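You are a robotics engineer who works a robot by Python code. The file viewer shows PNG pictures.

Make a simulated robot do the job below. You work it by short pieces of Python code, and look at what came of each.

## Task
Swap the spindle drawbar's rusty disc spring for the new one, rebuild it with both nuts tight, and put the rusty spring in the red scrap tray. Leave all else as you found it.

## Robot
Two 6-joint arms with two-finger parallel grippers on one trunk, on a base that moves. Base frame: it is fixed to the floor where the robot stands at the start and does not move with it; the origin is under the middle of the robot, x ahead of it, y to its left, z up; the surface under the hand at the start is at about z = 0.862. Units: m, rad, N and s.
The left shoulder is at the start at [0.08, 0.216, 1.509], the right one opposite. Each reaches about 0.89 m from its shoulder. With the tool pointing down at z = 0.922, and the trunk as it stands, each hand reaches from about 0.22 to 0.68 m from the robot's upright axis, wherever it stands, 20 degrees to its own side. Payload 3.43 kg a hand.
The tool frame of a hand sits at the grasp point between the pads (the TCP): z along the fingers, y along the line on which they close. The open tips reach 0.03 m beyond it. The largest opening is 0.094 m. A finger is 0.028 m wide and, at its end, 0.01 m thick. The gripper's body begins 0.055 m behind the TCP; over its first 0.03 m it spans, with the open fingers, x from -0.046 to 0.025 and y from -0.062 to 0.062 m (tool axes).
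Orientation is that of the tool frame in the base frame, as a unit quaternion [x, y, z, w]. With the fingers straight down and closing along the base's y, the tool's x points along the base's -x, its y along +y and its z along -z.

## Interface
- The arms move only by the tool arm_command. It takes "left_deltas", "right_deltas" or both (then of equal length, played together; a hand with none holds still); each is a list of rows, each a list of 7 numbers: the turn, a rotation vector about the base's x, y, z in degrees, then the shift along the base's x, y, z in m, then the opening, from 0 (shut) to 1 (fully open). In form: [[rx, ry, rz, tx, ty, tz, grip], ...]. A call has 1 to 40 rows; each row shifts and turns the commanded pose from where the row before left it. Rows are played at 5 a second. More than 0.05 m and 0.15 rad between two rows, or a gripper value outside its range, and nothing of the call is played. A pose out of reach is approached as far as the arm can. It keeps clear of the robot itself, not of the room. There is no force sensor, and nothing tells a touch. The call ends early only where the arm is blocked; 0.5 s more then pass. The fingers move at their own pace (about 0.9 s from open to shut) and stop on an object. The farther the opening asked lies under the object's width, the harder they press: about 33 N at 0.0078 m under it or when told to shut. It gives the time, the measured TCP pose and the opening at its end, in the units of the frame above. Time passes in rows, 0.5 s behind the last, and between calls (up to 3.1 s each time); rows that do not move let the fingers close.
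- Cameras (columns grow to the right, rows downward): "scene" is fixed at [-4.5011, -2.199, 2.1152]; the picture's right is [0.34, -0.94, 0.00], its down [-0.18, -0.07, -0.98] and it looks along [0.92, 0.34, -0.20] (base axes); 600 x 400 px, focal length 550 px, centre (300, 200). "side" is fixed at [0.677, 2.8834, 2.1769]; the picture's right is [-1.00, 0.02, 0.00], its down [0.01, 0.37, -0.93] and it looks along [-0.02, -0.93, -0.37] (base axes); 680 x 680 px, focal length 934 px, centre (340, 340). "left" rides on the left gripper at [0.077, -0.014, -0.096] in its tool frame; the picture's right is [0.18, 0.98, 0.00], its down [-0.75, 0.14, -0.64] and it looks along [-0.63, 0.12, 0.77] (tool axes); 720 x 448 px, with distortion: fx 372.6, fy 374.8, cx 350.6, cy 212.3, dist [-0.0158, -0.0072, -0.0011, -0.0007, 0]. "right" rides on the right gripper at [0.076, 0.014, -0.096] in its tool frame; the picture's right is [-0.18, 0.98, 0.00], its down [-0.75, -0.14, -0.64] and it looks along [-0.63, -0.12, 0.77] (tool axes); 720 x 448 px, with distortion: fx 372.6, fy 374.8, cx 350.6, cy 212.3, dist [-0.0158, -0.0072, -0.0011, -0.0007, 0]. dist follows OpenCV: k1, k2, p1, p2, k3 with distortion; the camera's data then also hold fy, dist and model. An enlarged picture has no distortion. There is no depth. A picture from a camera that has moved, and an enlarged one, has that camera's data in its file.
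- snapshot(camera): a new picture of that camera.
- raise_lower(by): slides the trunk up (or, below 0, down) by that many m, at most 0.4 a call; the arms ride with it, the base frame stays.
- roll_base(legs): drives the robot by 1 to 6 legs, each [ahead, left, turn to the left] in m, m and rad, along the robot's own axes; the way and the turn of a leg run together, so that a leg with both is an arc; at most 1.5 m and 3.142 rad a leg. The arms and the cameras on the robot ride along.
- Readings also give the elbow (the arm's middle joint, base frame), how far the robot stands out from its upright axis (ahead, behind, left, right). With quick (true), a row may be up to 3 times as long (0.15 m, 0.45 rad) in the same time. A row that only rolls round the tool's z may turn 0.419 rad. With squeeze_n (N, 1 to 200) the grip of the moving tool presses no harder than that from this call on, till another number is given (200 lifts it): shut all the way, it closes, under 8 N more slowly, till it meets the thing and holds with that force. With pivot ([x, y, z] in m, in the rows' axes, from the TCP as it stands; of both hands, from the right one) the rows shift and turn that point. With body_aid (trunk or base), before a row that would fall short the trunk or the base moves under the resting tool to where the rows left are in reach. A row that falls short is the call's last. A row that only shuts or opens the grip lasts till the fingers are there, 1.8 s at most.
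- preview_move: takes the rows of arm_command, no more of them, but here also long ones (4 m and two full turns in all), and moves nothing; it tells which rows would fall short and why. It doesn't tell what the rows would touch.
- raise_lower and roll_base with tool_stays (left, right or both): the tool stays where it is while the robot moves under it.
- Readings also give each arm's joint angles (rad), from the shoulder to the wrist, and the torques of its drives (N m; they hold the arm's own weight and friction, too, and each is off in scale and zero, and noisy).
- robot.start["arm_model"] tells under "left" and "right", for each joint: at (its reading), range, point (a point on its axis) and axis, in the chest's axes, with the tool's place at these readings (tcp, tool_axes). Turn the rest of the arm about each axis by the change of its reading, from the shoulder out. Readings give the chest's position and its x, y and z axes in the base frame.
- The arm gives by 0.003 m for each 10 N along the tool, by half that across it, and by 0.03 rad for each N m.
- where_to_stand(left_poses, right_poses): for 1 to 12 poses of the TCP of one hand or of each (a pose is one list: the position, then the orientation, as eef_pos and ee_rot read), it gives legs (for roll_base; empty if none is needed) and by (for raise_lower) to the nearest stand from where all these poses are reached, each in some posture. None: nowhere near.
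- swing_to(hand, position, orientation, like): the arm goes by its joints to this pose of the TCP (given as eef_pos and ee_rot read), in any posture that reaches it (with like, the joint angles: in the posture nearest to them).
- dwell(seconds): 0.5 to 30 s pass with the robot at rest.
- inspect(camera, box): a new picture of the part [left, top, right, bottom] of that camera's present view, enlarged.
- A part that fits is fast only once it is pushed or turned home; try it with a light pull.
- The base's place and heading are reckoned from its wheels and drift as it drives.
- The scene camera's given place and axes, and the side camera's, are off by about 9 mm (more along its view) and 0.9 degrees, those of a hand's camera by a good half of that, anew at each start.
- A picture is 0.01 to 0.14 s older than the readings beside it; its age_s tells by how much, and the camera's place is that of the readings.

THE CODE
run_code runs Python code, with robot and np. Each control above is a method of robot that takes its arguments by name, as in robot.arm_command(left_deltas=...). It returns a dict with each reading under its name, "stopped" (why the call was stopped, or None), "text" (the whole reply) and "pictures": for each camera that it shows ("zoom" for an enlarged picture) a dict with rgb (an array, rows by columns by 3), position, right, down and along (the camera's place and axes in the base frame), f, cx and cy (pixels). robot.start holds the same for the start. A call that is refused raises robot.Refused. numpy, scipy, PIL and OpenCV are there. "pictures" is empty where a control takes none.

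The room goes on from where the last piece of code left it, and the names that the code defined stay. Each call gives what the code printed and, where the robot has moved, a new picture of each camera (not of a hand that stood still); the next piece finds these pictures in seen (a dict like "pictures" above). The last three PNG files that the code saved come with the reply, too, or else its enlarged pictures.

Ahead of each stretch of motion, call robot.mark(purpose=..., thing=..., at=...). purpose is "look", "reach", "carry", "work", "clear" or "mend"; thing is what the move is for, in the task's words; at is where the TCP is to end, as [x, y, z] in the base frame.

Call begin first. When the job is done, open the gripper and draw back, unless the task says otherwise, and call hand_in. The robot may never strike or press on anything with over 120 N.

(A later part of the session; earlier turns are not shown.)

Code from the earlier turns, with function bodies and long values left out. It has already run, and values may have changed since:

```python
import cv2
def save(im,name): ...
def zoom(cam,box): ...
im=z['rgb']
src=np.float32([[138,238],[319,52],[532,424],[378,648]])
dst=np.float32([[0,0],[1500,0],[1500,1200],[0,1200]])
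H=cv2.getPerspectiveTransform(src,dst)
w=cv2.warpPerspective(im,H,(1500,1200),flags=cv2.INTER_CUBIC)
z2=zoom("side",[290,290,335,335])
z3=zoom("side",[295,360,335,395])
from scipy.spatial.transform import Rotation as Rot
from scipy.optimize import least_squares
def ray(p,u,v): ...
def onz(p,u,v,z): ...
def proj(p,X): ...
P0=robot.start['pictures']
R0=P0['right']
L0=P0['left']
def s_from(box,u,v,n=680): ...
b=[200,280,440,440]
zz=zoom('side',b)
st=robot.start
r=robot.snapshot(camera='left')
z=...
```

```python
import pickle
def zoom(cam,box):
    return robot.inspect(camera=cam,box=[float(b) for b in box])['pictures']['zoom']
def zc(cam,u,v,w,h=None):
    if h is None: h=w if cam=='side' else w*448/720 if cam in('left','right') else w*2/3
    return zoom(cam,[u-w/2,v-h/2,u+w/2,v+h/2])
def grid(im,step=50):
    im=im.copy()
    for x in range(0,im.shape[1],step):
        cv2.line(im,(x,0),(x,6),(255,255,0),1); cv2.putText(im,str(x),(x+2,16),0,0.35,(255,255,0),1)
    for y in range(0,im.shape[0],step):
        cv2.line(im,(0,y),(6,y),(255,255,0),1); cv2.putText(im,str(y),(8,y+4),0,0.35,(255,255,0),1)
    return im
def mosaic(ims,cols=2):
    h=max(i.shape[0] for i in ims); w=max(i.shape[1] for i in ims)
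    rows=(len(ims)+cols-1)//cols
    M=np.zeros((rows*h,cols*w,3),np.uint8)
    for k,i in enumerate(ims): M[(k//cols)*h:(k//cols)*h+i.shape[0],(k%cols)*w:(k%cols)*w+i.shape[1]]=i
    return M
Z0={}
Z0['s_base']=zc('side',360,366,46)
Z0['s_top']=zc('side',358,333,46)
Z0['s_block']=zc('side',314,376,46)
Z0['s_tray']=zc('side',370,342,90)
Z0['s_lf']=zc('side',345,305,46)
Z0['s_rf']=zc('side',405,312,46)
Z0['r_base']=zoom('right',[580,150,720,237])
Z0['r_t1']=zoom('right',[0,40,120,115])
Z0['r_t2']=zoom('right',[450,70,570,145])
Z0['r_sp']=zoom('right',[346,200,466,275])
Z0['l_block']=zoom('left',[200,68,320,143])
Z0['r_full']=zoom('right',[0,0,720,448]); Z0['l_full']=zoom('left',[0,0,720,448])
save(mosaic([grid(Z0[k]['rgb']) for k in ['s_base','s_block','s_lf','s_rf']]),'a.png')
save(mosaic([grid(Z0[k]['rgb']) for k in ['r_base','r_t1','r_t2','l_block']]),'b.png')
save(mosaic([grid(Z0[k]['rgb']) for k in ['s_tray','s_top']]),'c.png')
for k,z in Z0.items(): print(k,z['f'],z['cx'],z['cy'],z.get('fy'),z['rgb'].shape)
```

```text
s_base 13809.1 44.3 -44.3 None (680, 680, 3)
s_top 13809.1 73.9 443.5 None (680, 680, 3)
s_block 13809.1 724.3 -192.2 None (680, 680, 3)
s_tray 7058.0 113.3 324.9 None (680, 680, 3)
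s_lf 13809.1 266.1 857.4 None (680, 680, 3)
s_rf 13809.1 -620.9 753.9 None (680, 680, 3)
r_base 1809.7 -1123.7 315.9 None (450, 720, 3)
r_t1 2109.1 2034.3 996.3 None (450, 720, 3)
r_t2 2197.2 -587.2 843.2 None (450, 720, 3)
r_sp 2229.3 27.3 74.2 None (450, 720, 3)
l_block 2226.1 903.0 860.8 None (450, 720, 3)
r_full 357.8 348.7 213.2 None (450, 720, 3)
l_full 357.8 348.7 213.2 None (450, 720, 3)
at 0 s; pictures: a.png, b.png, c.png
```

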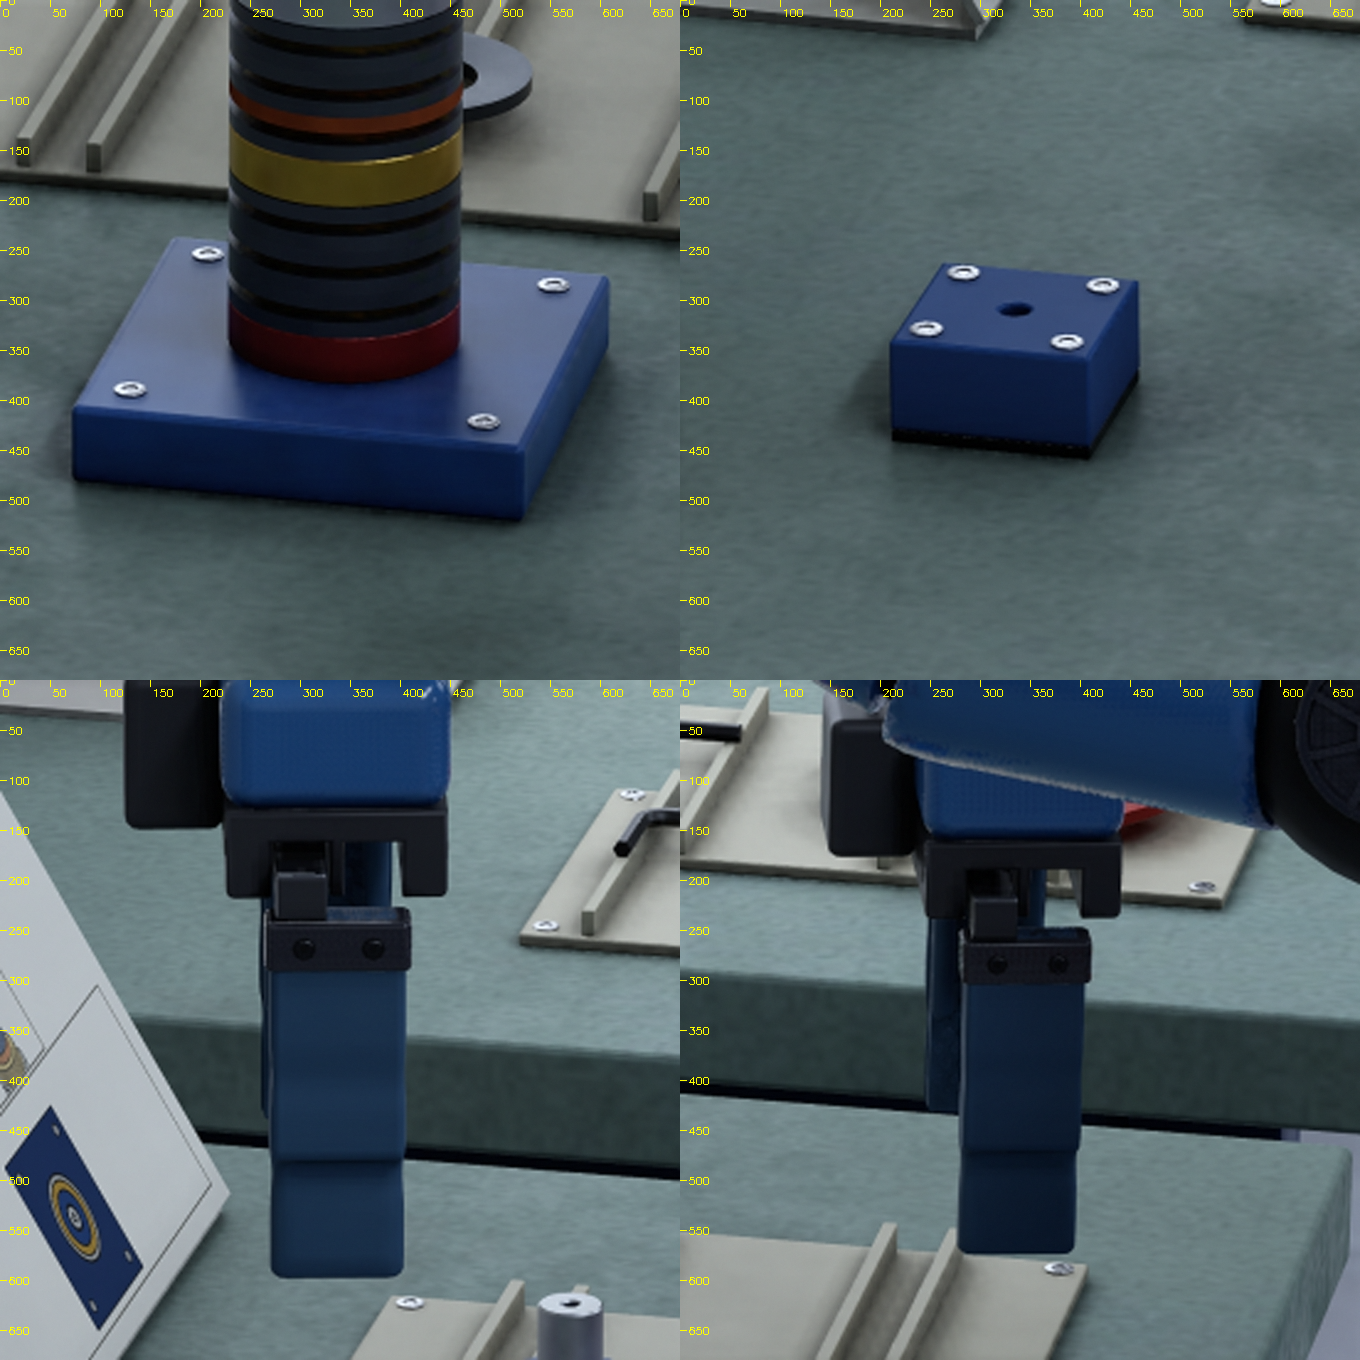

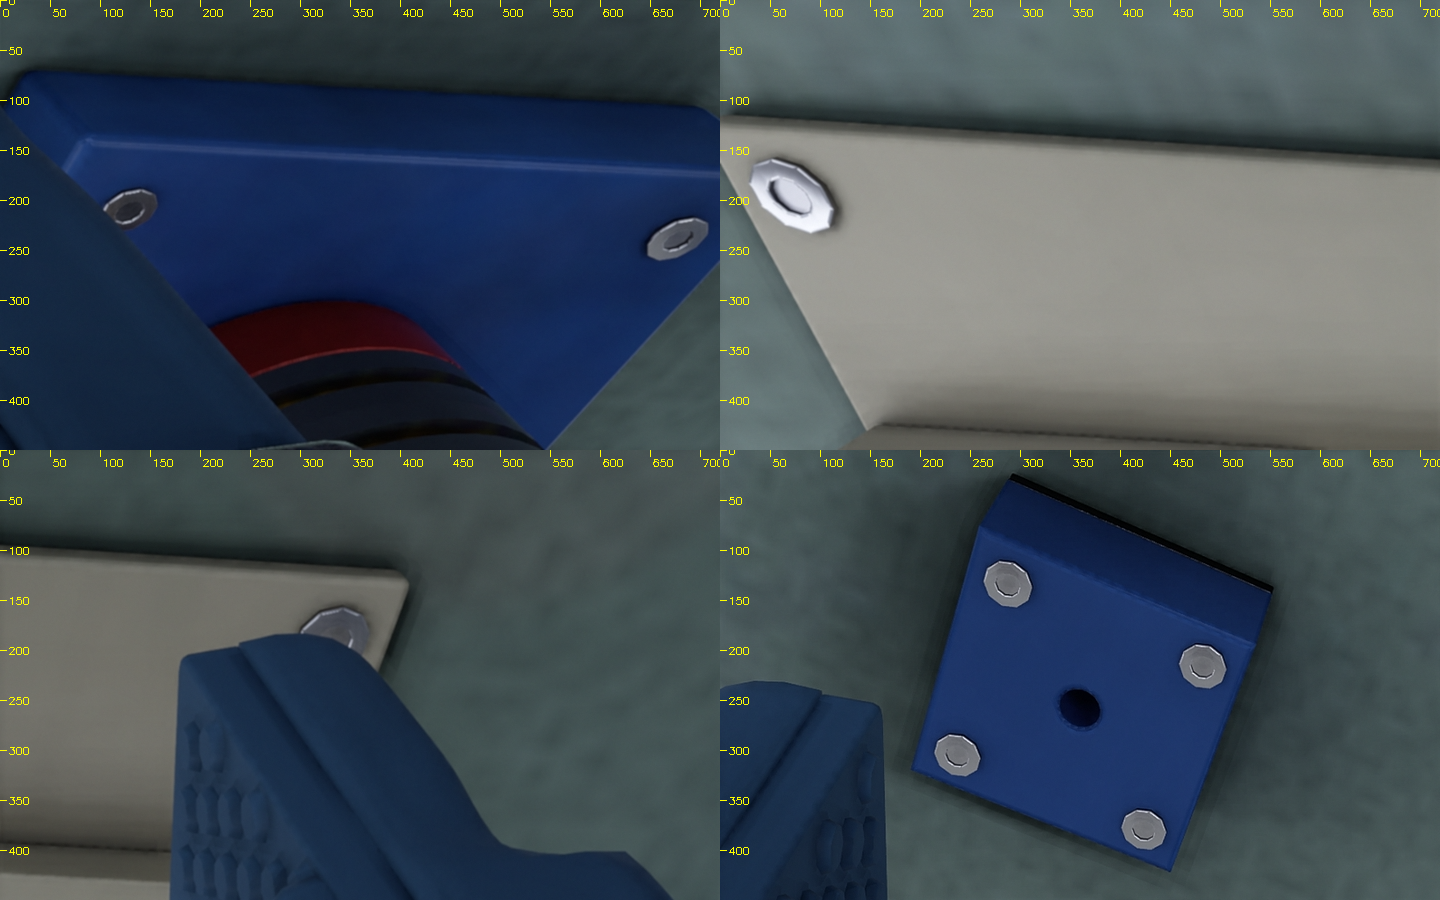

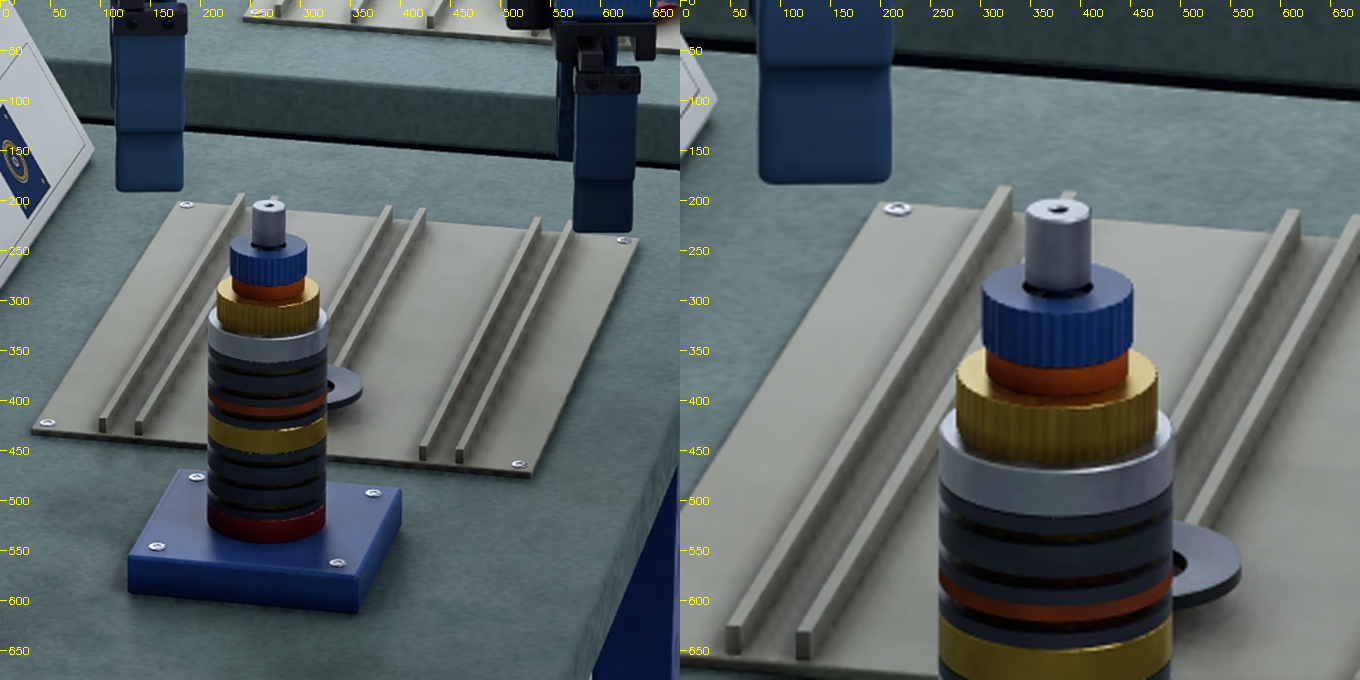

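```python
def cam_corr(p,c):
    R=np.c_[p['right'],p['down'],p['along']]
    U,_,Vt=np.linalg.svd(R); R=U@Vt
    R2=R@Rot.from_rotvec(c[3:6]).as_matrix()
    q=dict(p); q['position']=np.array(p['position'])+R@c[:3]
    q['right'],q['down'],q['along']=R2.T
    return q
def meta(z): return {a:b for a,b in z.items() if a!='rgb'}
OBS=[]  # cam, poseid, meta, landmark, u,v, sigma px
def add(cam,pid,z,lm,u,v,s=1.0): OBS.append((cam,pid,meta(z),lm,u,v,s))
for lm,q in zip(['b+-','b--','b-+','b++'],[(207,254),(553,285),(484,421),(130,389)]): add('side',None,Z0['s_base'],lm,*q,1)
for lm,q in zip(['k+-','k--','k-+','k++'],[(283,272),(423,285),(387,342),(246,328)]): add('side',None,Z0['s_block'],lm,*q,1)
for lm,q in zip(['t+-','t--','t-+','t++'],[(186,205),(624,240),(519,464),(47,423)]): add('side',None,Z0['s_tray'],lm,*q,1)
add('side',None,Z0['s_top'],'pin',378,210,1)
add('side',None,Z0['s_lf'],(0.6045,-0.0105+0.054,1.1258),337.5,597,4)
add('side',None,Z0['s_rf'],(0.3755,-0.3685+0.054,0.9701),337.5,573,4)
add('right','r0',Z0['r_base'],'b--',130,208,2);add('right','r0',Z0['r_base'],'b-+',678,239,2)
add('right','r0',Z0['r_t1'],'t--',72,195,2);add('right','r0',Z0['r_t2'],'t-+',335,181,3)
for lm,q in zip(['k--','k-+','k++','k+-'],[(287,134),(482,216),(423,380),(237,305)]): add('left','l0',Z0['l_block'],lm,*q,1.5)
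G0=dict(bx=.545,by=-.175,bz=.882,ba=.043,byaw=-.24,kx=.71,ky=-.088,kz=.888,ka=.0175,kyaw=-.24,tx=.485,ty=-.445,tz=.866,ta=.115,tb=.152,tyaw=-.24,pinz=1.043)
def LM(g,n):
    if not isinstance(n,str): return np.array(n)
    if n=='pin': return np.array([g['bx'],g['by'],g['pinz']])
    k=n[0]; sx=1 if n[1]=='+' else -1; sy=1 if n[2]=='+' else -1
    a=g[k+'a']; b=g.get(k+'b',a); c,s=np.cos(g[k+'yaw']),np.sin(g[k+'yaw'])
    return np.array([g[k+'x']+c*sx*a-s*sy*b,g[k+'y']+s*sx*a+c*sy*b,g[k+'z']])
def BA(verbose=True):
    global G,CC,PO
    pids=sorted({o[1] for o in OBS if o[1]}); keys=list(G0)
    def unpack(x):
        g=dict(zip(keys,x[:len(keys)])); n=len(keys)
        cc={c:x[n+6*i:n+6*i+6] for i,c in enumerate(['side','left','right'])}; n+=18
        po={p:x[n+6*i:n+6*i+6] for i,p in enumerate(pids)}
        return g,cc,po
    def res(x,det=False):
        g,cc,po=unpack(x); r=[]
        for cam,pid,m,lm,u,v,s in OBS:
            p=cam_corr(m,cc[cam]+(po[pid] if pid else 0))
            e=(proj(p,LM(g,lm))[0]+0-np.array([u+.5,v+.5]))
            if det: print(cam,pid,lm,e.round(1))
            r+=list(e/s)
        r+=list(cc['side']/np.array([.006,.006,.015,.009,.009,.009]))
        for c in('left','right'): r+=list(cc[c]/np.array([.003,.003,.004,.005,.005,.005]))
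        for p in pids: r+=list(po[p]/np.array([.001,.001,.001,.001,.001,.001]))
        r+=[(g['tz']-.866)/.002,(g['bz']-g['tz']-.016)/.003,(g['kz']-g['tz']-.023)/.003]
        return np.array(r)
    x0=np.r_[[G0[k] for k in keys],np.zeros(18+6*len(pids))]
    s=least_squares(res,x0,x_scale=1e-3)
    G,CC,PO=unpack(s.x)
    sd=np.sqrt(np.diag(np.linalg.inv(s.jac.T@s.jac)))
    if verbose:
        res(s.x,True)
    print({k:(round(G[k],4),round(sd[i]*1e3,1)) for i,k in enumerate(keys)}); print(CC); print(PO); print('cost',s.cost)
BA()
```

```text
side None b+- [0.5 0. ]
side None b-- [-0.1 -0.3]
side None b-+ [-0.8  0.1]
side None b++ [0. 0.]
side None k+- [0.2 0.1]
side None k-- [0.1 0.1]
side None k-+ [-0.1 -0.4]
side None k++ [-0.3  0.3]
side None t+- [-0.4 -0.2]
side None t-- [-0.3 -0.1]
side None t-+ [1.1 0.4]
side None t++ [0.3 0.3]
side None pin [0. 0.]
side None (0.6045, 0.0435, 1.1258) [ 0.2 -0.9]
side None (0.3755, -0.3145, 0.9701) [-0.7  0.7]
right r0 b-- [-0.9  1. ]
right r0 b-+ [ 1.  -1.9]
right r0 t-- [ 0.  -0.6]
right r0 t-+ [-0.2  3.1]
left l0 k-- [0.1 0.2]
left l0 k-+ [0.2 0. ]
left l0 k++ [ 0.2 -0.7]
left l0 k+- [-0.4  0.4]
{'bx': (np.float64(0.544), np.float64(0.7)), 'by': (np.float64(-0.1702), np.float64(2.7)), 'bz': (np.float64(0.8819), np.float64(1.2)), 'ba': (np.float64(0.0429), np.float64(0.2)), 'byaw': (np.float64(-0.2485), np.float64(3.0)), 'kx': (np.float64(0.7088), np.float64(1.0)), 'ky': (np.float64(-0.0874), np.float64(3.4)), 'kz': (np.float64(0.8884), np.float64(1.7)), 'ka': (np.float64(0.017), np.float64(0.1)), 'kyaw': (np.float64(-0.2504), np.float64(5.0)), 'tx': (np.float64(0.492), np.float64(0.9)), 'ty': (np.float64(-0.4554), np.float64(2.9)), 'tz': (np.float64(0.8658), np.float64(1.2)), 'ta': (np.float64(0.1178), np.float64(0.5)), 'tb':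 (np.float64(0.1579), np.float64(0.9)), 'tyaw': (np.float64(-0.2471), np.float64(2.2)), 'pinz': (np.float64(1.0393), np.float64(1.1))}
{'side': array([-0.0013, -0.0002,  0.0007,  0.002 , -0.0019, -0.0004]), 'left': array([ 0.0006, -0.001 ,  0.    ,  0.0015,  0.0005, -0.0005]), 'right': array([-0.0004,  0.0023, -0.0002, -0.0015,  0.0014,  0.0005])}
{'l0': array([ 0.0001, -0.0001,  0.    ,  0.0001,  0.    , -0.    ]), 'r0': array([-0.    ,  0.0003, -0.    , -0.0001,  0.0001,  0.    ])}
cost 4.015931715790562
at 0 s; pictures: none, as the robot has not moved
```

```python
CMD={'left':np.array([0.6044,-0.0108,1.1558,0.]),'right':np.array([0.3753,-0.3685,1.0001,0.])}  # x,y,z,yaw(deg)
GR={'left':1.0,'right':1.0}
LOG=[]
def path(start,wps,v=0.035,w=8.0,ease=True,n=None,grips=None,g0=None):
    # rows along a polyline in (x,y,z,yaw), eased at both ends
    P=np.array([start]+[list(p) for p in wps],float)
    d=np.diff(P,axis=0)
    L=np.maximum(np.linalg.norm(d[:,:3],axis=1)/v,np.abs(d[:,3])/w); L=np.maximum(L,1e-6)
    S=np.r_[0,np.cumsum(L)]; T=S[-1]
    if ease:
        N=n or int(np.ceil(T+1.5)); 
        wt=np.ones(N); 
        if N>=4: wt[0]=wt[-1]=0.35; wt[1]=wt[-2]=min(0.85,1)
        elif N==3: wt[0]=wt[-1]=0.5
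    else:
        N=n or max(1,int(np.ceil(T))); wt=np.ones(N)
    s=np.cumsum(wt)/wt.sum()*T
    Q=np.array([np.interp(s,S,P[:,k]) for k in range(4)]).T
    g=None if grips is None else np.interp(s,S,[g0]+list(grips))
    return Q,g
def rows_of(hand,Q,g):
    prev=CMD[hand]; rows=[]
    for i,q in enumerate(Q):
        d=q-prev; prev=q
        rows.append([0,0,float(d[3]),float(d[0]),float(d[1]),float(d[2]),float(np.clip(g[i] if np.ndim(g) else g,0,1))])
    return rows
def yaw_of(q):
    R=Rot.from_quat(q).as_matrix(); return np.degrees(np.arctan2(-R[0,1],R[1,1])),R[:,2]
def report(r,hand):
    y,ax=yaw_of(r[hand+'_ee_rot'])
    p=np.array(r[hand+'_eef_pos'])
    print(f"t={r['clock']} {hand} cmd={CMD[hand]} meas-cmd(mm)={((p-CMD[hand][:3])*1e3).round(1)} dyaw={(y-CMD[hand][3]+180)%360-180:.2f} ax={ax[:2].round(4)} w={r[hand+'_width']} stop={r['stopped']}")
    print('   q',r[hand+'_joint angles'],'tau',r[hand+'_joint torques'],'base',r['robot x, y, heading'],'chest',r['chest position'])
def play(hand,Q,g,**kw):
    global last
    Q=np.array(Q,float); g=np.full(len(Q),g,float) if np.ndim(g)==0 else np.array(g,float)
    for i in range(0,len(Q),40):
        rows=rows_of(hand,Q[i:i+40],g[i:i+40])
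        r=robot.arm_command(**{hand+'_deltas':rows},**kw)
        CMD[hand]=Q[i:i+40][-1].copy(); GR[hand]=float(g[i:i+40][-1])
        LOG.append((hand,CMD[hand].copy(),{k:v for k,v in r.items() if k!='pictures'})); last=r
        report(r,hand)
        if r['stopped']: print(r['text']); break
    return r
def go(hand,wps,grip=None,v=0.035,w=8.0,n=None,ease=True,**kw):
    if np.ndim(wps)==1: wps=[wps]
    grips=None if grip is None else ([grip]*len(wps) if np.ndim(grip)==0 else grip)
    Q,g=path(CMD[hand],wps,v,w,ease,n,grips,GR[hand])
    return play(hand,Q,GR[hand] if g is None else g,**kw)
robot.mark(purpose='reach',thing='top pin of the drawbar',at=[0.544,-0.170,1.056])
r=go('left',[0.544,-0.170,1.10,0],grip=0.45)
print(r['text'])
print(meta(r['pictures']['left']))
```

```text
t=1.9 left cmd=[ 0.544 -0.17   1.1    0.   ] meas-cmd(mm)=[-1.  -1.5  1.1] dyaw=0.11 ax=[-0.     0.002] w=0.0417 stop=None
   q [-0.695, 0.794, 0.0, 0.972, -0.002, -1.768, 0.696] tau [-0.94, 17.57, 1.44, 10.95, -0.15, -0.38, 0.02] base [-0.0002, -0.0026, 0.001] chest [0.0003, -0.0008, 1.5083]
clock: 1.9
left_eef_pos: [0.543, -0.1715, 1.1011]
left_ee_rot: [-0.001, 1.0, 0.001, 0.0]
left_width: 0.0417
left_joint angles: [-0.695, 0.794, 0.0, 0.972, -0.002, -1.768, 0.696]
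left_joint torques: [-0.94, 17.57, 1.44, 10.95, -0.15, -0.38, 0.02]
left_elbow: [0.2979, 0.0313, 1.2799]
right_eef_pos: [0.3761, -0.3682, 0.9998]
right_ee_rot: [-0.001, 1.0, -0.001, 0.001]
right_width: 0.094
right_joint angles: [0.478, -0.051, 0.0, 1.927, 0.002, -1.874, -0.476]
right_joint torques: [0.52, 7.72, 0.08, 7.26, -0.04, -0.07, -0.03]
right_elbow: [0.0951, -0.2221, 1.1455]
left joints allow a turn about the tool's z of: [3.665, -2.269]
trunk travel left (down, up): [-0.84, 0.0]
robot x, y, heading: [-0.0002, -0.0026, 0.001]
stands out: [0.597, 0.332, 0.314, 0.431]
chest position: [0.0003, -0.0008, 1.5083]
chest axes: [[1.0, 0.0, -0.0002], [0.0, 1.0, 0.0001], [0.0002, -0.0001, 1.0]]
Traceback (most recent call last):
  File "code9", line 54, in <module>
    print(meta(r['pictures']['left']))
               ~~~~~~~~~~~~~^^^^^^^^
KeyError: 'left'
at 2 s; pictures: scene, left, side
```

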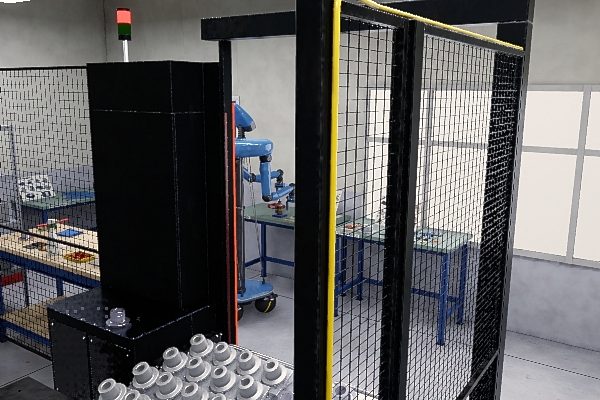

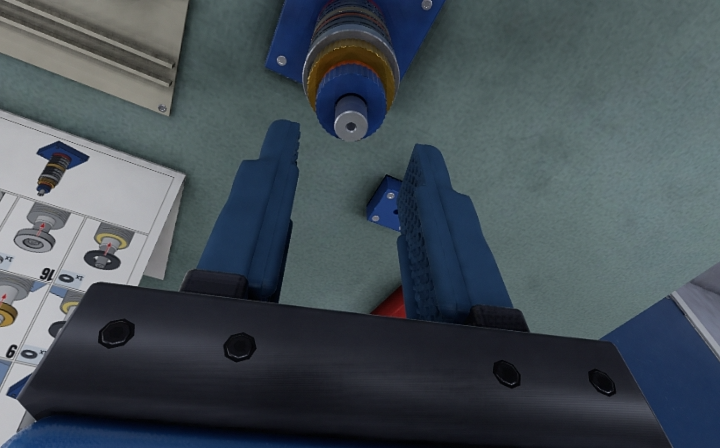

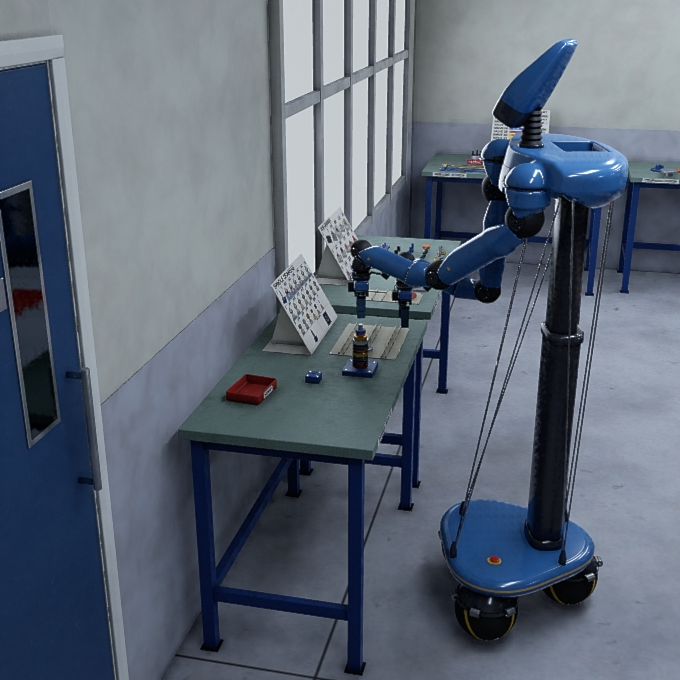

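```python
print(meta(seen['left']))
Z1={}
Z1['pin']=zoom('left',[290,80,410,155])
Z1['b1']=zoom('left',[240,20,360,95])
Z1['b2']=zoom('left',[370,0,490,75])
Z1['t']=zoom('left',[100,70,220,145])
Z1['k']=zoom('left',[330,160,450,235])
Z1['f']=zoom('left',[250,90,470,227])
Z1['s']=zc('side',360,322,46)
save(mosaic([grid(Z1[k]['rgb']) for k in ['pin','b1','b2','t','k','f']]),'a.png')
save(grid(Z1['s']['rgb']),'b.png')
print(meta(Z1['pin']))
```

```text
{'position': array([ 0.4676, -0.1859,  1.1977]), 'right': array([-0.1848,  0.9828,  0.0022]), 'down': array([0.7535, 0.1404, 0.6423]), 'along': array([ 0.6309,  0.1204, -0.7664]), 'f': 372.6, 'cx': 350.6, 'cy': 212.3, 'fy': 374.8, 'dist': array([-0.0158, -0.0072, -0.0011, -0.0007,  0.    ]), 'model': 'radial', 'age_s': 0.04}
{'position': array([ 0.4676, -0.1859,  1.1977]), 'right': array([-0.1848,  0.9828,  0.0022]), 'down': array([0.7535, 0.1404, 0.6423]), 'along': array([ 0.6309,  0.1204, -0.7664]), 'f': 2231.0, 'cx': 363.0, 'cy': 789.7, 'age_s': 0.04}
at 2 s; pictures: a.png, b.png
```

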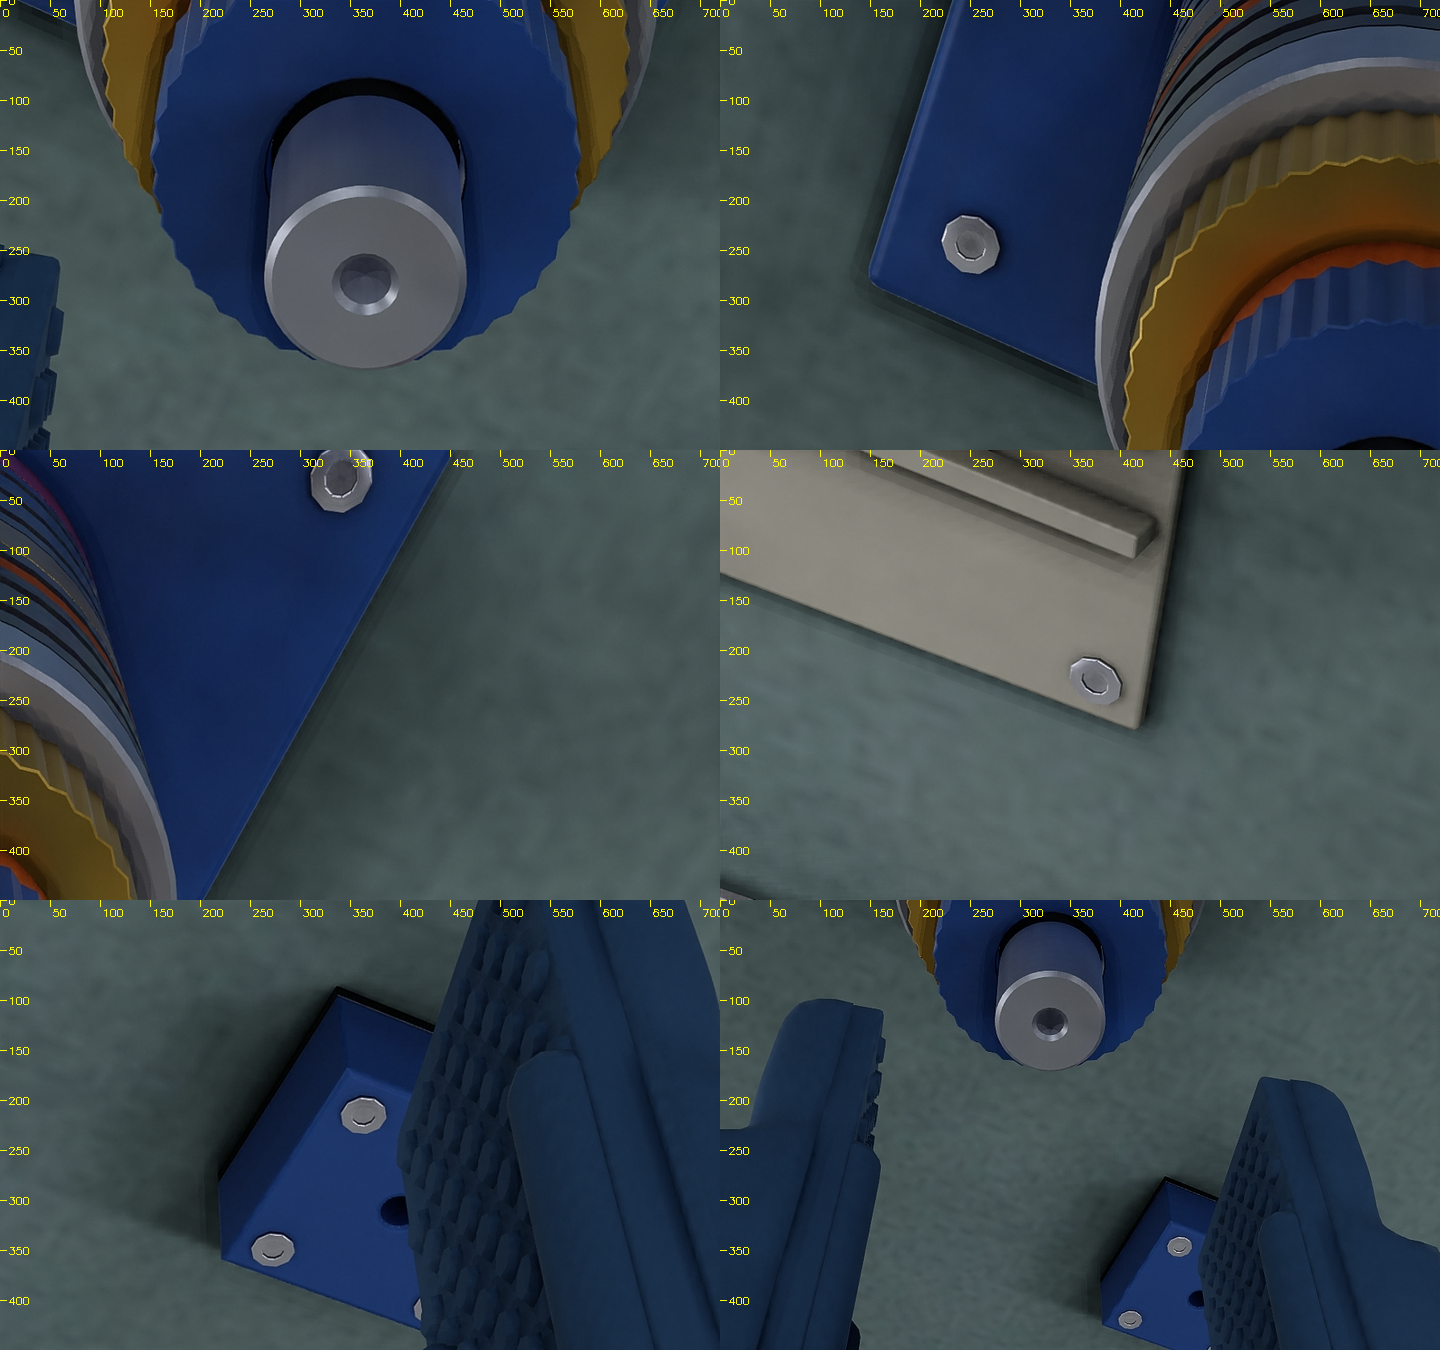

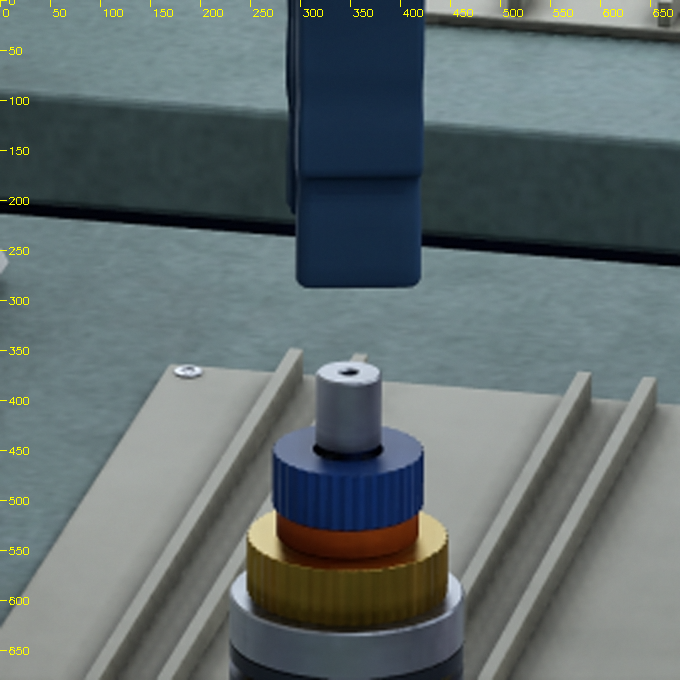

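```python
add('left','l1',Z1['pin'],'pin',365,284,1.5)
add('left','l1',Z1['b1'],'b+-',250,244,1.5); add('left','l1',Z1['b2'],'b++',341,30,1.5)
add('left','l1',Z1['t'],'t++',375,231,1.5); add('left','l1',Z1['k'],'k--',364,215,1.5); add('left','l1',Z1['k'],'k+-',273,350,1.5)
add('side',None,Z1['s'],(0.5435,-0.171+0.028,1.0707),358.5,287,3)
# nominal mounts, tool at origin, yaw 0, in base axes
MOUNT={'left':dict(position=np.array([-.0766,-.014,.0963]),right=np.array([-.1842,.9829,0]),down=np.array([.7530,.1411,.6428]),along=np.array([.6318,.1184,-.7660])),
       'right':dict(position=np.array([-.0763,.014,.0963]),right=np.array([.1842,.9829,0]),down=np.array([.7530,-.1411,.6428]),along=np.array([.6318,-.1184,-.7660]))}
def intool(hand,z):
    m=meta(z); m.update(MOUNT[hand]); return m
m=intool('left',Z1['f'])
print(proj(m,[[-.014,-.0213,-.03],[-.014,.0213,-.03],[.014,.0213,-.03]]))
print(onz(m,163,110,-.03),onz(m,540,177,-.03),onz(m,481,368,-.03))
m=intool('left',Z0['l_block']); print(onz(m,162,258,-.03))
m=intool('right',Z0['r_t2']); print(onz(m,180,208,-.03))
BA()
```

```text
[[160.7995  84.9512]
 [529.1607 148.2705]
 [467.1007 338.446 ]]
[-0.011  -0.0208 -0.03  ] [-0.0106  0.0236 -0.03  ] [ 0.0184  0.0244 -0.03  ]
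[-0.0109 -0.0472 -0.03  ]
[-0.0128  0.0492 -0.03  ]
side None b+- [-20.4  22. ]
side None b-- [-46.7 -14.8]
side None b-+ [ 34.6 -14.7]
side None b++ [62.  23.3]
side None k+- [10.2 -7.8]
side None k-- [-19.   -2.4]
side None k-+ [-32.9 -10.4]
side None k++ [ -3.3 -15.1]
side None t+- [21.5  3. ]
side None t-- [-31.5 -12.1]
side None t-+ [-3.7 22.8]
side None t++ [50.8 39.6]
side None pin [-3.3 -8.7]
side None (0.6045, 0.0435, 1.1258) [-14.3  34.3]
side None (0.3755, -0.3145, 0.9701) [  7.6 -26.5]
right r0 b-- [-28.2  65.1]
right r0 b-+ [ -0.4 -29.9]
right r0 t-- [2.6 8. ]
right r0 t-+ [ 44.1 -74.1]
left l0 k-- [-24.    6.3]
left l0 k-+ [ -7.3 -19. ]
left l0 k++ [20.4 -4.7]
left l0 k+- [ 6.3 19.9]
left l1 pin [-2.9 -2.7]
left l1 b+- [ -8.6 -90.9]
left l1 b++ [ 31.5 110.2]
left l1 t++ [-20.9  47.7]
left l1 k-- [  0.2 -51.9]
left l1 k+- [ 15.6 -16. ]
side None (0.5435, -0.14300000000000002, 1.0707) [2.1 7.1]
{'bx': (np.float64(0.5474), np.float64(0.5)), 'by': (np.float64(-0.1434), np.float64(2.0)), 'bz': (np.float64(0.8841), np.float64(1.0)), 'ba': (np.float64(0.0401), np.float64(0.1)), 'byaw': (np.float64(0.0167), np.float64(2.4)), 'kx': (np.float64(0.7226), np.float64(0.8)), 'ky': (np.float64(-0.1195), np.float64(2.1)), 'kz': (np.float64(0.8687), np.float64(1.1)), 'ka': (np.float64(0.0151), np.float64(0.1)), 'kyaw': (np.float64(-0.3882), np.float64(4.4)), 'tx': (np.float64(0.5002), np.float64(0.7)), 'ty': (np.float64(-0.4344), np.float64(2.3)), 'tz': (np.float64(0.8526), np.float64(1.1)), 'ta': (np.float64(0.1062), np.float64(0.4)), 'tb': (np.float64(0.1705), np.float64(0.9)), 'tyaw': (np.float64(-0.166), np.float64(2.0)), 'pinz': (np.float64(1.0523), np.float64(0.9))}
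{'side': array([ 0.1099, -0.1128, -0.1303, -0.032 , -0.0362,  0.0035]), 'left': array([ 0.0121, -0.0152,  0.1063, -0.0346, -0.1843,  0.2223]), 'right': array([ 0.0124,  0.0134,  0.0053,  0.0082,  0.0242, -0.0395])}
{'l0': array([-0.019 ,  0.0017, -0.012 ,  0.0001, -0.0049, -0.0069]), 'l1': array([ 0.0203, -0.0034,  0.0187, -0.0015, -0.0025,  0.0158]), 'r0': array([ 0.0014,  0.0015,  0.0003,  0.0003,  0.001 , -0.0016])}
cost 19845.59024089789
at 2 s; pictures: none, as the robot has not moved
```

```python
OBS[:]=[o if not(o[1]=='l1' and o[3]=='b++') else o[:3]+('b-+',)+o[4:] for o in OBS]
BA()
for hand,z,q in [('left',Z1['f'],(163,110)),('left',Z1['f'],(540,177)),('left',Z1['f'],(481,368)),('left',Z0['l_block'],(162,258)),('right',Z0['r_t2'],(180,208))]:
    print(hand,onz(cam_corr(intool(hand,z),CC[hand]),*q,-.03))
```

```text
side None b+- [ 0.5 -0.1]
side None b-- [ 0.1 -0.3]
side None b-+ [-1.   0.2]
side None b++ [-0.4 -0.2]
side None k+- [0.1 0.2]
side None k-- [0.1 0.1]
side None k-+ [ 0.2 -0.5]
side None k++ [-0.   0.4]
side None t+- [-0.4 -0.2]
side None t-- [ 0. -0.]
side None t-+ [1.2 0.2]
side None t++ [-0. -0.]
side None pin [0.  0.1]
side None (0.6045, 0.0435, 1.1258) [ 1.3 -1.3]
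side None (0.3755, -0.3145, 0.9701) [0.1 1.3]
right r0 b-- [-0.2  0.7]
right r0 b-+ [ 0.8 -1.9]
right r0 t-- [ 0.  -0.7]
right r0 t-+ [-1.1  3.9]
left l0 k-- [0.2 0. ]
left l0 k-+ [0.2 0.4]
left l0 k++ [ 0.  -0.4]
left l0 k+- [-0.5  0.2]
left l1 pin [0.3 0.2]
left l1 b+- [0.  0.1]
left l1 b-+ [-0.7 -0.8]
left l1 t++ [ 0.5 -0.3]
left l1 k-- [-0.1  0.4]
left l1 k+- [-0.2  0.2]
side None (0.5435, -0.14300000000000002, 1.0707) [-1.   0.1]
{'bx': (np.float64(0.5443), np.float64(0.5)), 'by': (np.float64(-0.17), np.float64(2.0)), 'bz': (np.float64(0.882), np.float64(1.0)), 'ba': (np.float64(0.0429), np.float64(0.2)), 'byaw': (np.float64(-0.2494), np.float64(2.3)), 'kx': (np.float64(0.709), np.float64(0.8)), 'ky': (np.float64(-0.088), np.float64(2.1)), 'kz': (np.float64(0.8881), np.float64(1.0)), 'ka': (np.float64(0.017), np.float64(0.1)), 'kyaw': (np.float64(-0.2486), np.float64(4.3)), 'tx': (np.float64(0.4922), np.float64(0.8)), 'ty': (np.float64(-0.4555), np.float64(2.3)), 'tz': (np.float64(0.866), np.float64(1.0)), 'ta': (np.float64(0.1179), np.float64(0.4)), 'tb': (np.float64(0.158), np.float64(0.9)), 'tyaw': (np.float64(-0.2475), np.float64(2.1)), 'pinz': (np.float64(1.0394), np.float64(0.9))}
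{'side': array([-0.0016,  0.0013,  0.0005,  0.0025, -0.0019, -0.0006]), 'left': array([ 0.001 , -0.0019,  0.0006,  0.0022, -0.0004, -0.0049]), 'right': array([-0.0006,  0.0024, -0.0005, -0.002 ,  0.0018,  0.0007])}
{'l0': array([-0.0001,  0.0004,  0.0001, -0.0002, -0.0001, -0.    ]), 'l1': array([ 0.0002, -0.0006, -0.    ,  0.0002,  0.0001, -0.0002]), 'r0': array([-0.0001,  0.0003, -0.    , -0.0001,  0.0001,  0.    ])}
cost 6.2076207894436175
left [-0.0133 -0.0202 -0.03  ]
left [-0.0132  0.0235 -0.03  ]
left [ 0.0154  0.0244 -0.03  ]
left [-0.013  -0.0462 -0.03  ]
right [-0.0101  0.0492 -0.03  ]
at 2 s; pictures: none, as the robot has not moved
```

```python
def addtool(hand,z,X,u,v,s): OBS.append((hand,None,intool(hand,z),tuple(X),u,v,s))
addtool('left',Z1['f'],(-.013,-.0218,-.03),163,110,5)
addtool('left',Z1['f'],(-.013,.0218,-.03),540,177,5)
addtool('left',Z0['l_block'],(-.013,-.0479,-.03),162,258,10)
addtool('right',Z0['r_t2'],(-.013,.0479,-.03),180,208,14)
BA(False)
def circle(c,r,z,n=180):
    a=np.linspace(0,2*np.pi,n); return np.c_[c[0]+r*np.cos(a),c[1]+r*np.sin(a),np.full(n,z)]
def draw(im,p,X,col=(0,255,0),S=1):
    uv=proj(p,X)*S-0.5
    for u,v in uv:
        if 0<=u<im.shape[1] and 0<=v<im.shape[0]: cv2.circle(im,(int(round(u)),int(round(v))),0,col,-1)
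ax=np.array([G['bx'],G['by']])
# heights from the front edges in the side view
def zfront(z,v,r,u=None):
    p=cam_corr(z,CC['side']); d=p['position'][:2]-ax; d/=np.linalg.norm(d)
    zz=np.linspace(.86,1.08,2201); X=np.c_[np.tile(ax+r*d,(len(zz),1)),zz]
    vv=proj(p,X)[:,1]; return zz[np.argmin(abs(vv-v))]
for key in('s_top','s_base'):
    z=Z0[key]; p=cam_corr(z,CC['side']); u0=int(proj(p,[*ax,0.97])[0,0])
    col=z['rgb'][:,u0-8:u0+9].astype(float).mean(1)
    g=np.linalg.norm(np.gradient(col,axis=0),axis=1)
    pk=[i for i in range(2,len(g)-2) if g[i]>g[i-1] and g[i]>=g[i+1] and g[i]>3]
    print(key,u0,[(i,round(zfront(z,i+.5,.0275),4)) for i in pk])
p=cam_corr(Z0['s_top'],CC['side']); D=(np.r_[ax,1.0]-p['position'])@p['along']; print('px/mm',p['f']/D/1000)
for nm,w in [('pin',67),('blue',151),('orange',142),('gold',201),('silver',235),('spring',233)]: print(nm,w*D/p['f'])
for nm,v,r in [('blue top',311,.018),('blue bot',367,.018),('orange bot',395,.017),('gold top',407,.024),('gold bot',463,.024),('silver top',469,.0275)]: print(nm,zfront(Z0['s_top'],v,r))
```

```text
{'bx': (np.float64(0.5441), np.float64(0.4)), 'by': (np.float64(-0.1715), np.float64(0.7)), 'bz': (np.float64(0.8813), np.float64(0.7)), 'ba': (np.float64(0.0429), np.float64(0.1)), 'byaw': (np.float64(-0.25), np.float64(2.3)), 'kx': (np.float64(0.7091), np.float64(0.7)), 'ky': (np.float64(-0.0895), np.float64(0.8)), 'kz': (np.float64(0.8874), np.float64(0.7)), 'ka': (np.float64(0.017), np.float64(0.1)), 'kyaw': (np.float64(-0.2492), np.float64(4.3)), 'tx': (np.float64(0.4918), np.float64(0.7)), 'ty': (np.float64(-0.4573), np.float64(1.4)), 'tz': (np.float64(0.8653), np.float64(0.8)), 'ta': (np.float64(0.1181), np.float64(0.4)), 'tb': (np.float64(0.1581), np.float64(0.9)), 'tyaw': (np.float64(-0.2481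), np.float64(2.0)), 'pinz': (np.float64(1.0388), np.float64(0.5))}
{'side': array([-0.0031,  0.0012, -0.0014,  0.0025, -0.0014, -0.0004]), 'left': array([-0.0007, -0.0021,  0.0007,  0.0023, -0.0008, -0.0044]), 'right': array([-0.0018,  0.0004, -0.0007, -0.004 ,  0.001 ,  0.0009])}
{'l0': array([ 0.0001,  0.0002,  0.0001, -0.0001,  0.    ,  0.    ]), 'l1': array([ 0.0005, -0.001 , -0.0001,  0.0003,  0.    , -0.0002]), 'r0': array([-0.0003,  0.0012,  0.0003, -0.0003,  0.    ,  0.0001])}
cost 8.127005642838268
s_top 376 [(61, np.float64(1.08)), (66, np.float64(1.08)), (78, np.float64(1.08)), (82, np.float64(1.08)), (98, np.float64(1.077)), (108, np.float64(1.0745)), (137, np.float64(1.0673)), (140, np.float64(1.0665)), (150, np.float64(1.064)), (160, np.float64(1.0616)), (190, np.float64(1.0541)), (199, np.float64(1.0518)), (208, np.float64(1.0496)), (212, np.float64(1.0486)), (219, np.float64(1.0468)), (223, np.float64(1.0458)), (227, np.float64(1.0448)), (276, np.float64(1.0326)), (284, np.float64(1.0306)), (286, np.float64(1.0301)), (290, np.float64(1.0291)), (298, np.float64(1.027)), (306, np.float64(1.025)), (309, np.float64(1.0243)), (314, np.float64(1.023)), (369, np.float64(1.0092)), (382, np.float64(1.0059)), (394, np.float64(1.0029)), (399, np.float64(1.0016)), (406, np.float64(0.9999)), (409, np.float64(0.9991)), (450, np.float64(0.9887)), (462, np.float64(0.9857)), (470, np.float64(0.9837)), (473, np.float64(0.9829)), (516, np.float64(0.972)), (534, np.float64(0.9674)), (539, np.float64(0.9661)), (546, np.float64(0.9644)), (578, np.float64(0.9562)), (590, np.float64(0.9531)), (606, np.float64(0.9491)), (621, np.float64(0.9452)), (633, np.float64(0.9422)), (650, np.float64(0.9378)), (653, np.float64(0.937))]
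s_base 346 [(23, np.float64(0.9733)), (28, np.float64(0.972)), (32, np.float64(0.971)), (46, np.float64(0.9675)), (52, np.float64(0.9659)), (58, np.float64(0.9644)), (90, np.float64(0.9563)), (102, np.float64(0.9532)), (118, np.float64(0.9491)), (133, np.float64(0.9453)), (145, np.float64(0.9422)), (162, np.float64(0.9378)), (165, np.float64(0.9371)), (206, np.float64(0.9266)), (209, np.float64(0.9258)), (224, np.float64(0.9219)), (236, np.float64(0.9189)), (268, np.float64(0.9106)), (280, np.float64(0.9075)), (310, np.float64(0.8998)), (322, np.float64(0.8967)), (337, np.float64(0.8928)), (342, np.float64(0.8915)), (384, np.float64(0.8806)), (389, np.float64(0.8793)), (425, np.float64(0.87)), (433, np.float64(0.8679)), (438, np.float64(0.8666)), (502, np.float64(0.86)), (506, np.float64(0.86)), (511, np.float64(0.86)), (513, np.float64(0.86)), (519, np.float64(0.86))]
px/mm 4.213896054663963
pin 0.015899775203482784
blue 0.03583382172725224
orange 0.03369803102827694
gold 0.047699325610448345
silver 0.0557678682510217
spring 0.05529324809569385
blue top 1.0203
blue bot 1.0062
orange bot 0.9987
gold top 0.9984000000000001
gold bot 0.9842000000000001
silver top 0.984
at 2 s; pictures: none, as the robot has not moved
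```

```python
PINL=np.array([0.5445,-0.170,1.0525,0])
r=go('left',PINL,grip=0.30,v=0.02)
r=play('left',[PINL],0.0)
robot.mark(purpose='work',thing='top pin of the drawbar',at=[0.544,-0.1715,1.059])
r=go('left',PINL+[0,0,0.006,0],v=0.003,ease=False)
Z2={}
Z2['s']=zc('side',360,328,46); Z2['l']=zoom('left',[270,110,450,222])
save(mosaic([grid(Z2['s']['rgb']),grid(Z2['l']['rgb'])]),'a.png')
```

```text
t=3.2 left cmd=[ 0.5445 -0.17    1.0525  0.    ] meas-cmd(mm)=[-0.1 -0.1  0.6] dyaw=0.11 ax=[-0.002  0.002] w=0.028 stop=None
   q [-0.695, 0.796, 0.0, 0.82, -0.002, -1.621, 0.696] tau [-1.03, 16.79, 1.29, 11.63, -0.27, -0.36, 0.07] base [-0.0002, -0.0026, 0.001] chest [0.0002, -0.001, 1.5083]
t=4.0 left cmd=[ 0.5445 -0.17    1.0525  0.    ] meas-cmd(mm)=[ 0.2 -0.3  1. ] dyaw=0.11 ax=[-0.002  0.002] w=0.0145 stop=None
   q [-0.695, 0.798, 0.0, 0.82, -0.002, -1.621, 0.696] tau [-1.0, 16.67, 1.35, 10.87, -0.31, -0.4, 0.07] base [-0.0002, -0.0026, 0.001] chest [0.0003, -0.001, 1.5083]
t=4.8 left cmd=[ 0.5445 -0.17    1.0585  0.    ] meas-cmd(mm)=[-0.1  0.2 -4.4] dyaw=-0.00 ax=[-0.008  0.002] w=0.0145 stop=None
   q [-0.691, 0.794, 0.0, 0.831, 0.003, -1.63, 0.693] tau [0.82, 20.38, 1.43, 14.48, -0.95, -0.71, 0.03] base [-0.0002, -0.0027, 0.001] chest [0.0013, -0.001, 1.5084]
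at 5 s; pictures: scene, left, side, a.png
```

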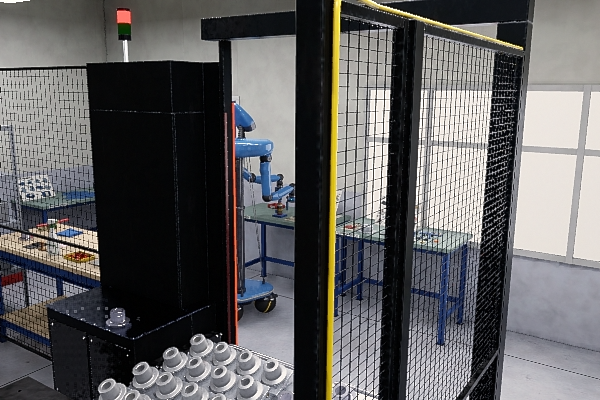

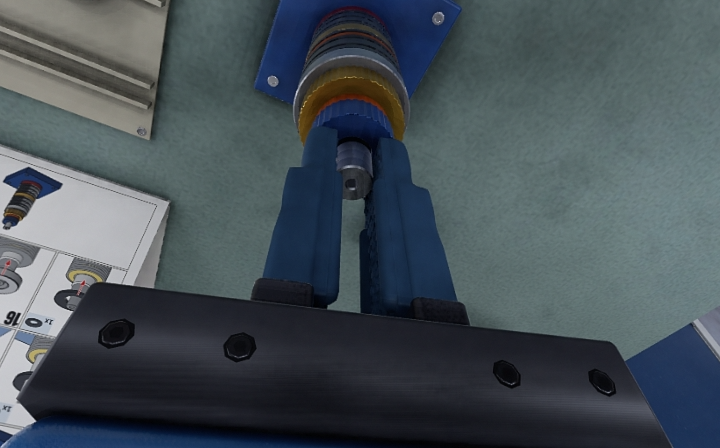

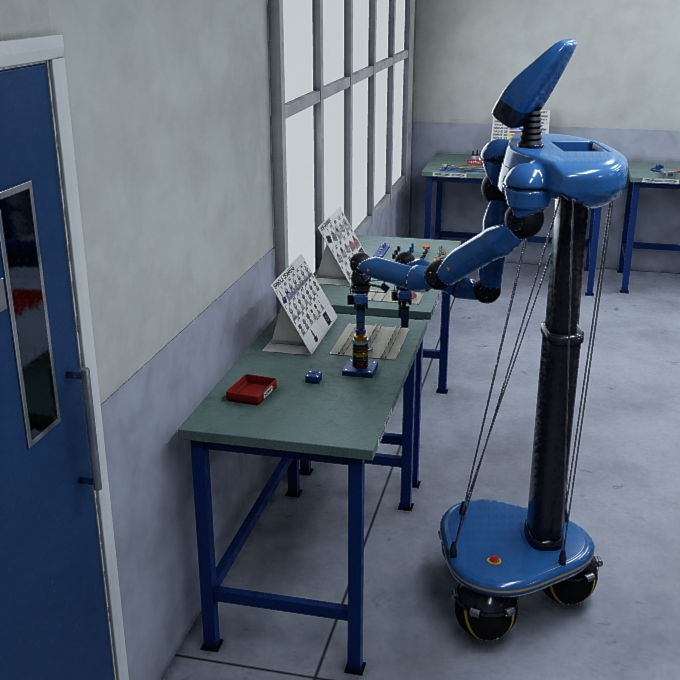

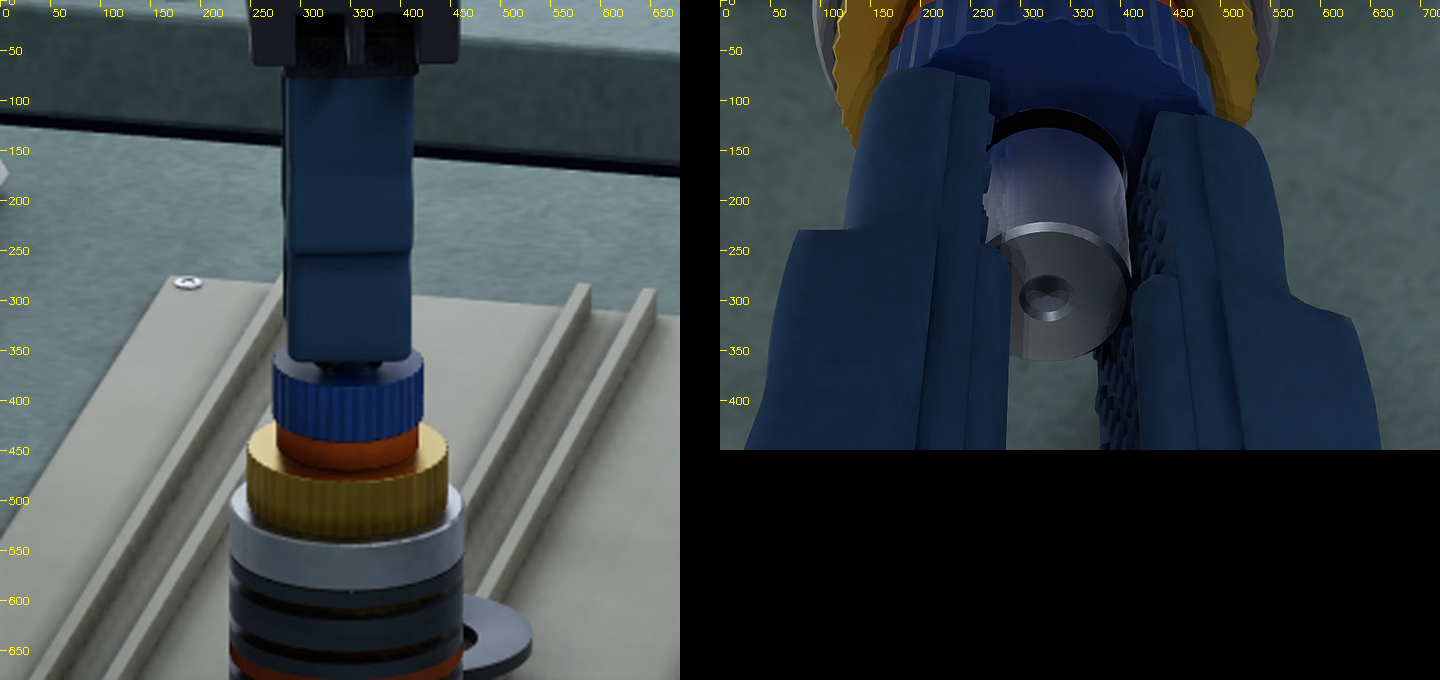

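```python
r=go('left',PINL+[0,0,0.011,0],v=0.0025,ease=False)
Z2['s2']=zc('side',360,328,46); Z2['l2']=zoom('left',[270,110,450,222])
save(mosaic([grid(Z2['s2']['rgb']),grid(Z2['l2']['rgb'])]),'a.png')
```

```text
t=5.6 left cmd=[ 0.5445 -0.17    1.0635  0.    ] meas-cmd(mm)=[ 0.  -0.9 -0.4] dyaw=0.11 ax=[-0.002 -0.   ] w=0.0145 stop=None
   q [-0.693, 0.798, 0.0, 0.846, 0.0, -1.648, 0.695] tau [0.58, 18.31, 1.4, 12.69, -0.66, -0.48, 0.01] base [-0.0002, -0.0025, 0.001] chest [0.0002, 0.0005, 1.5071]
at 6 s; pictures: scene, left, side, a.png
```

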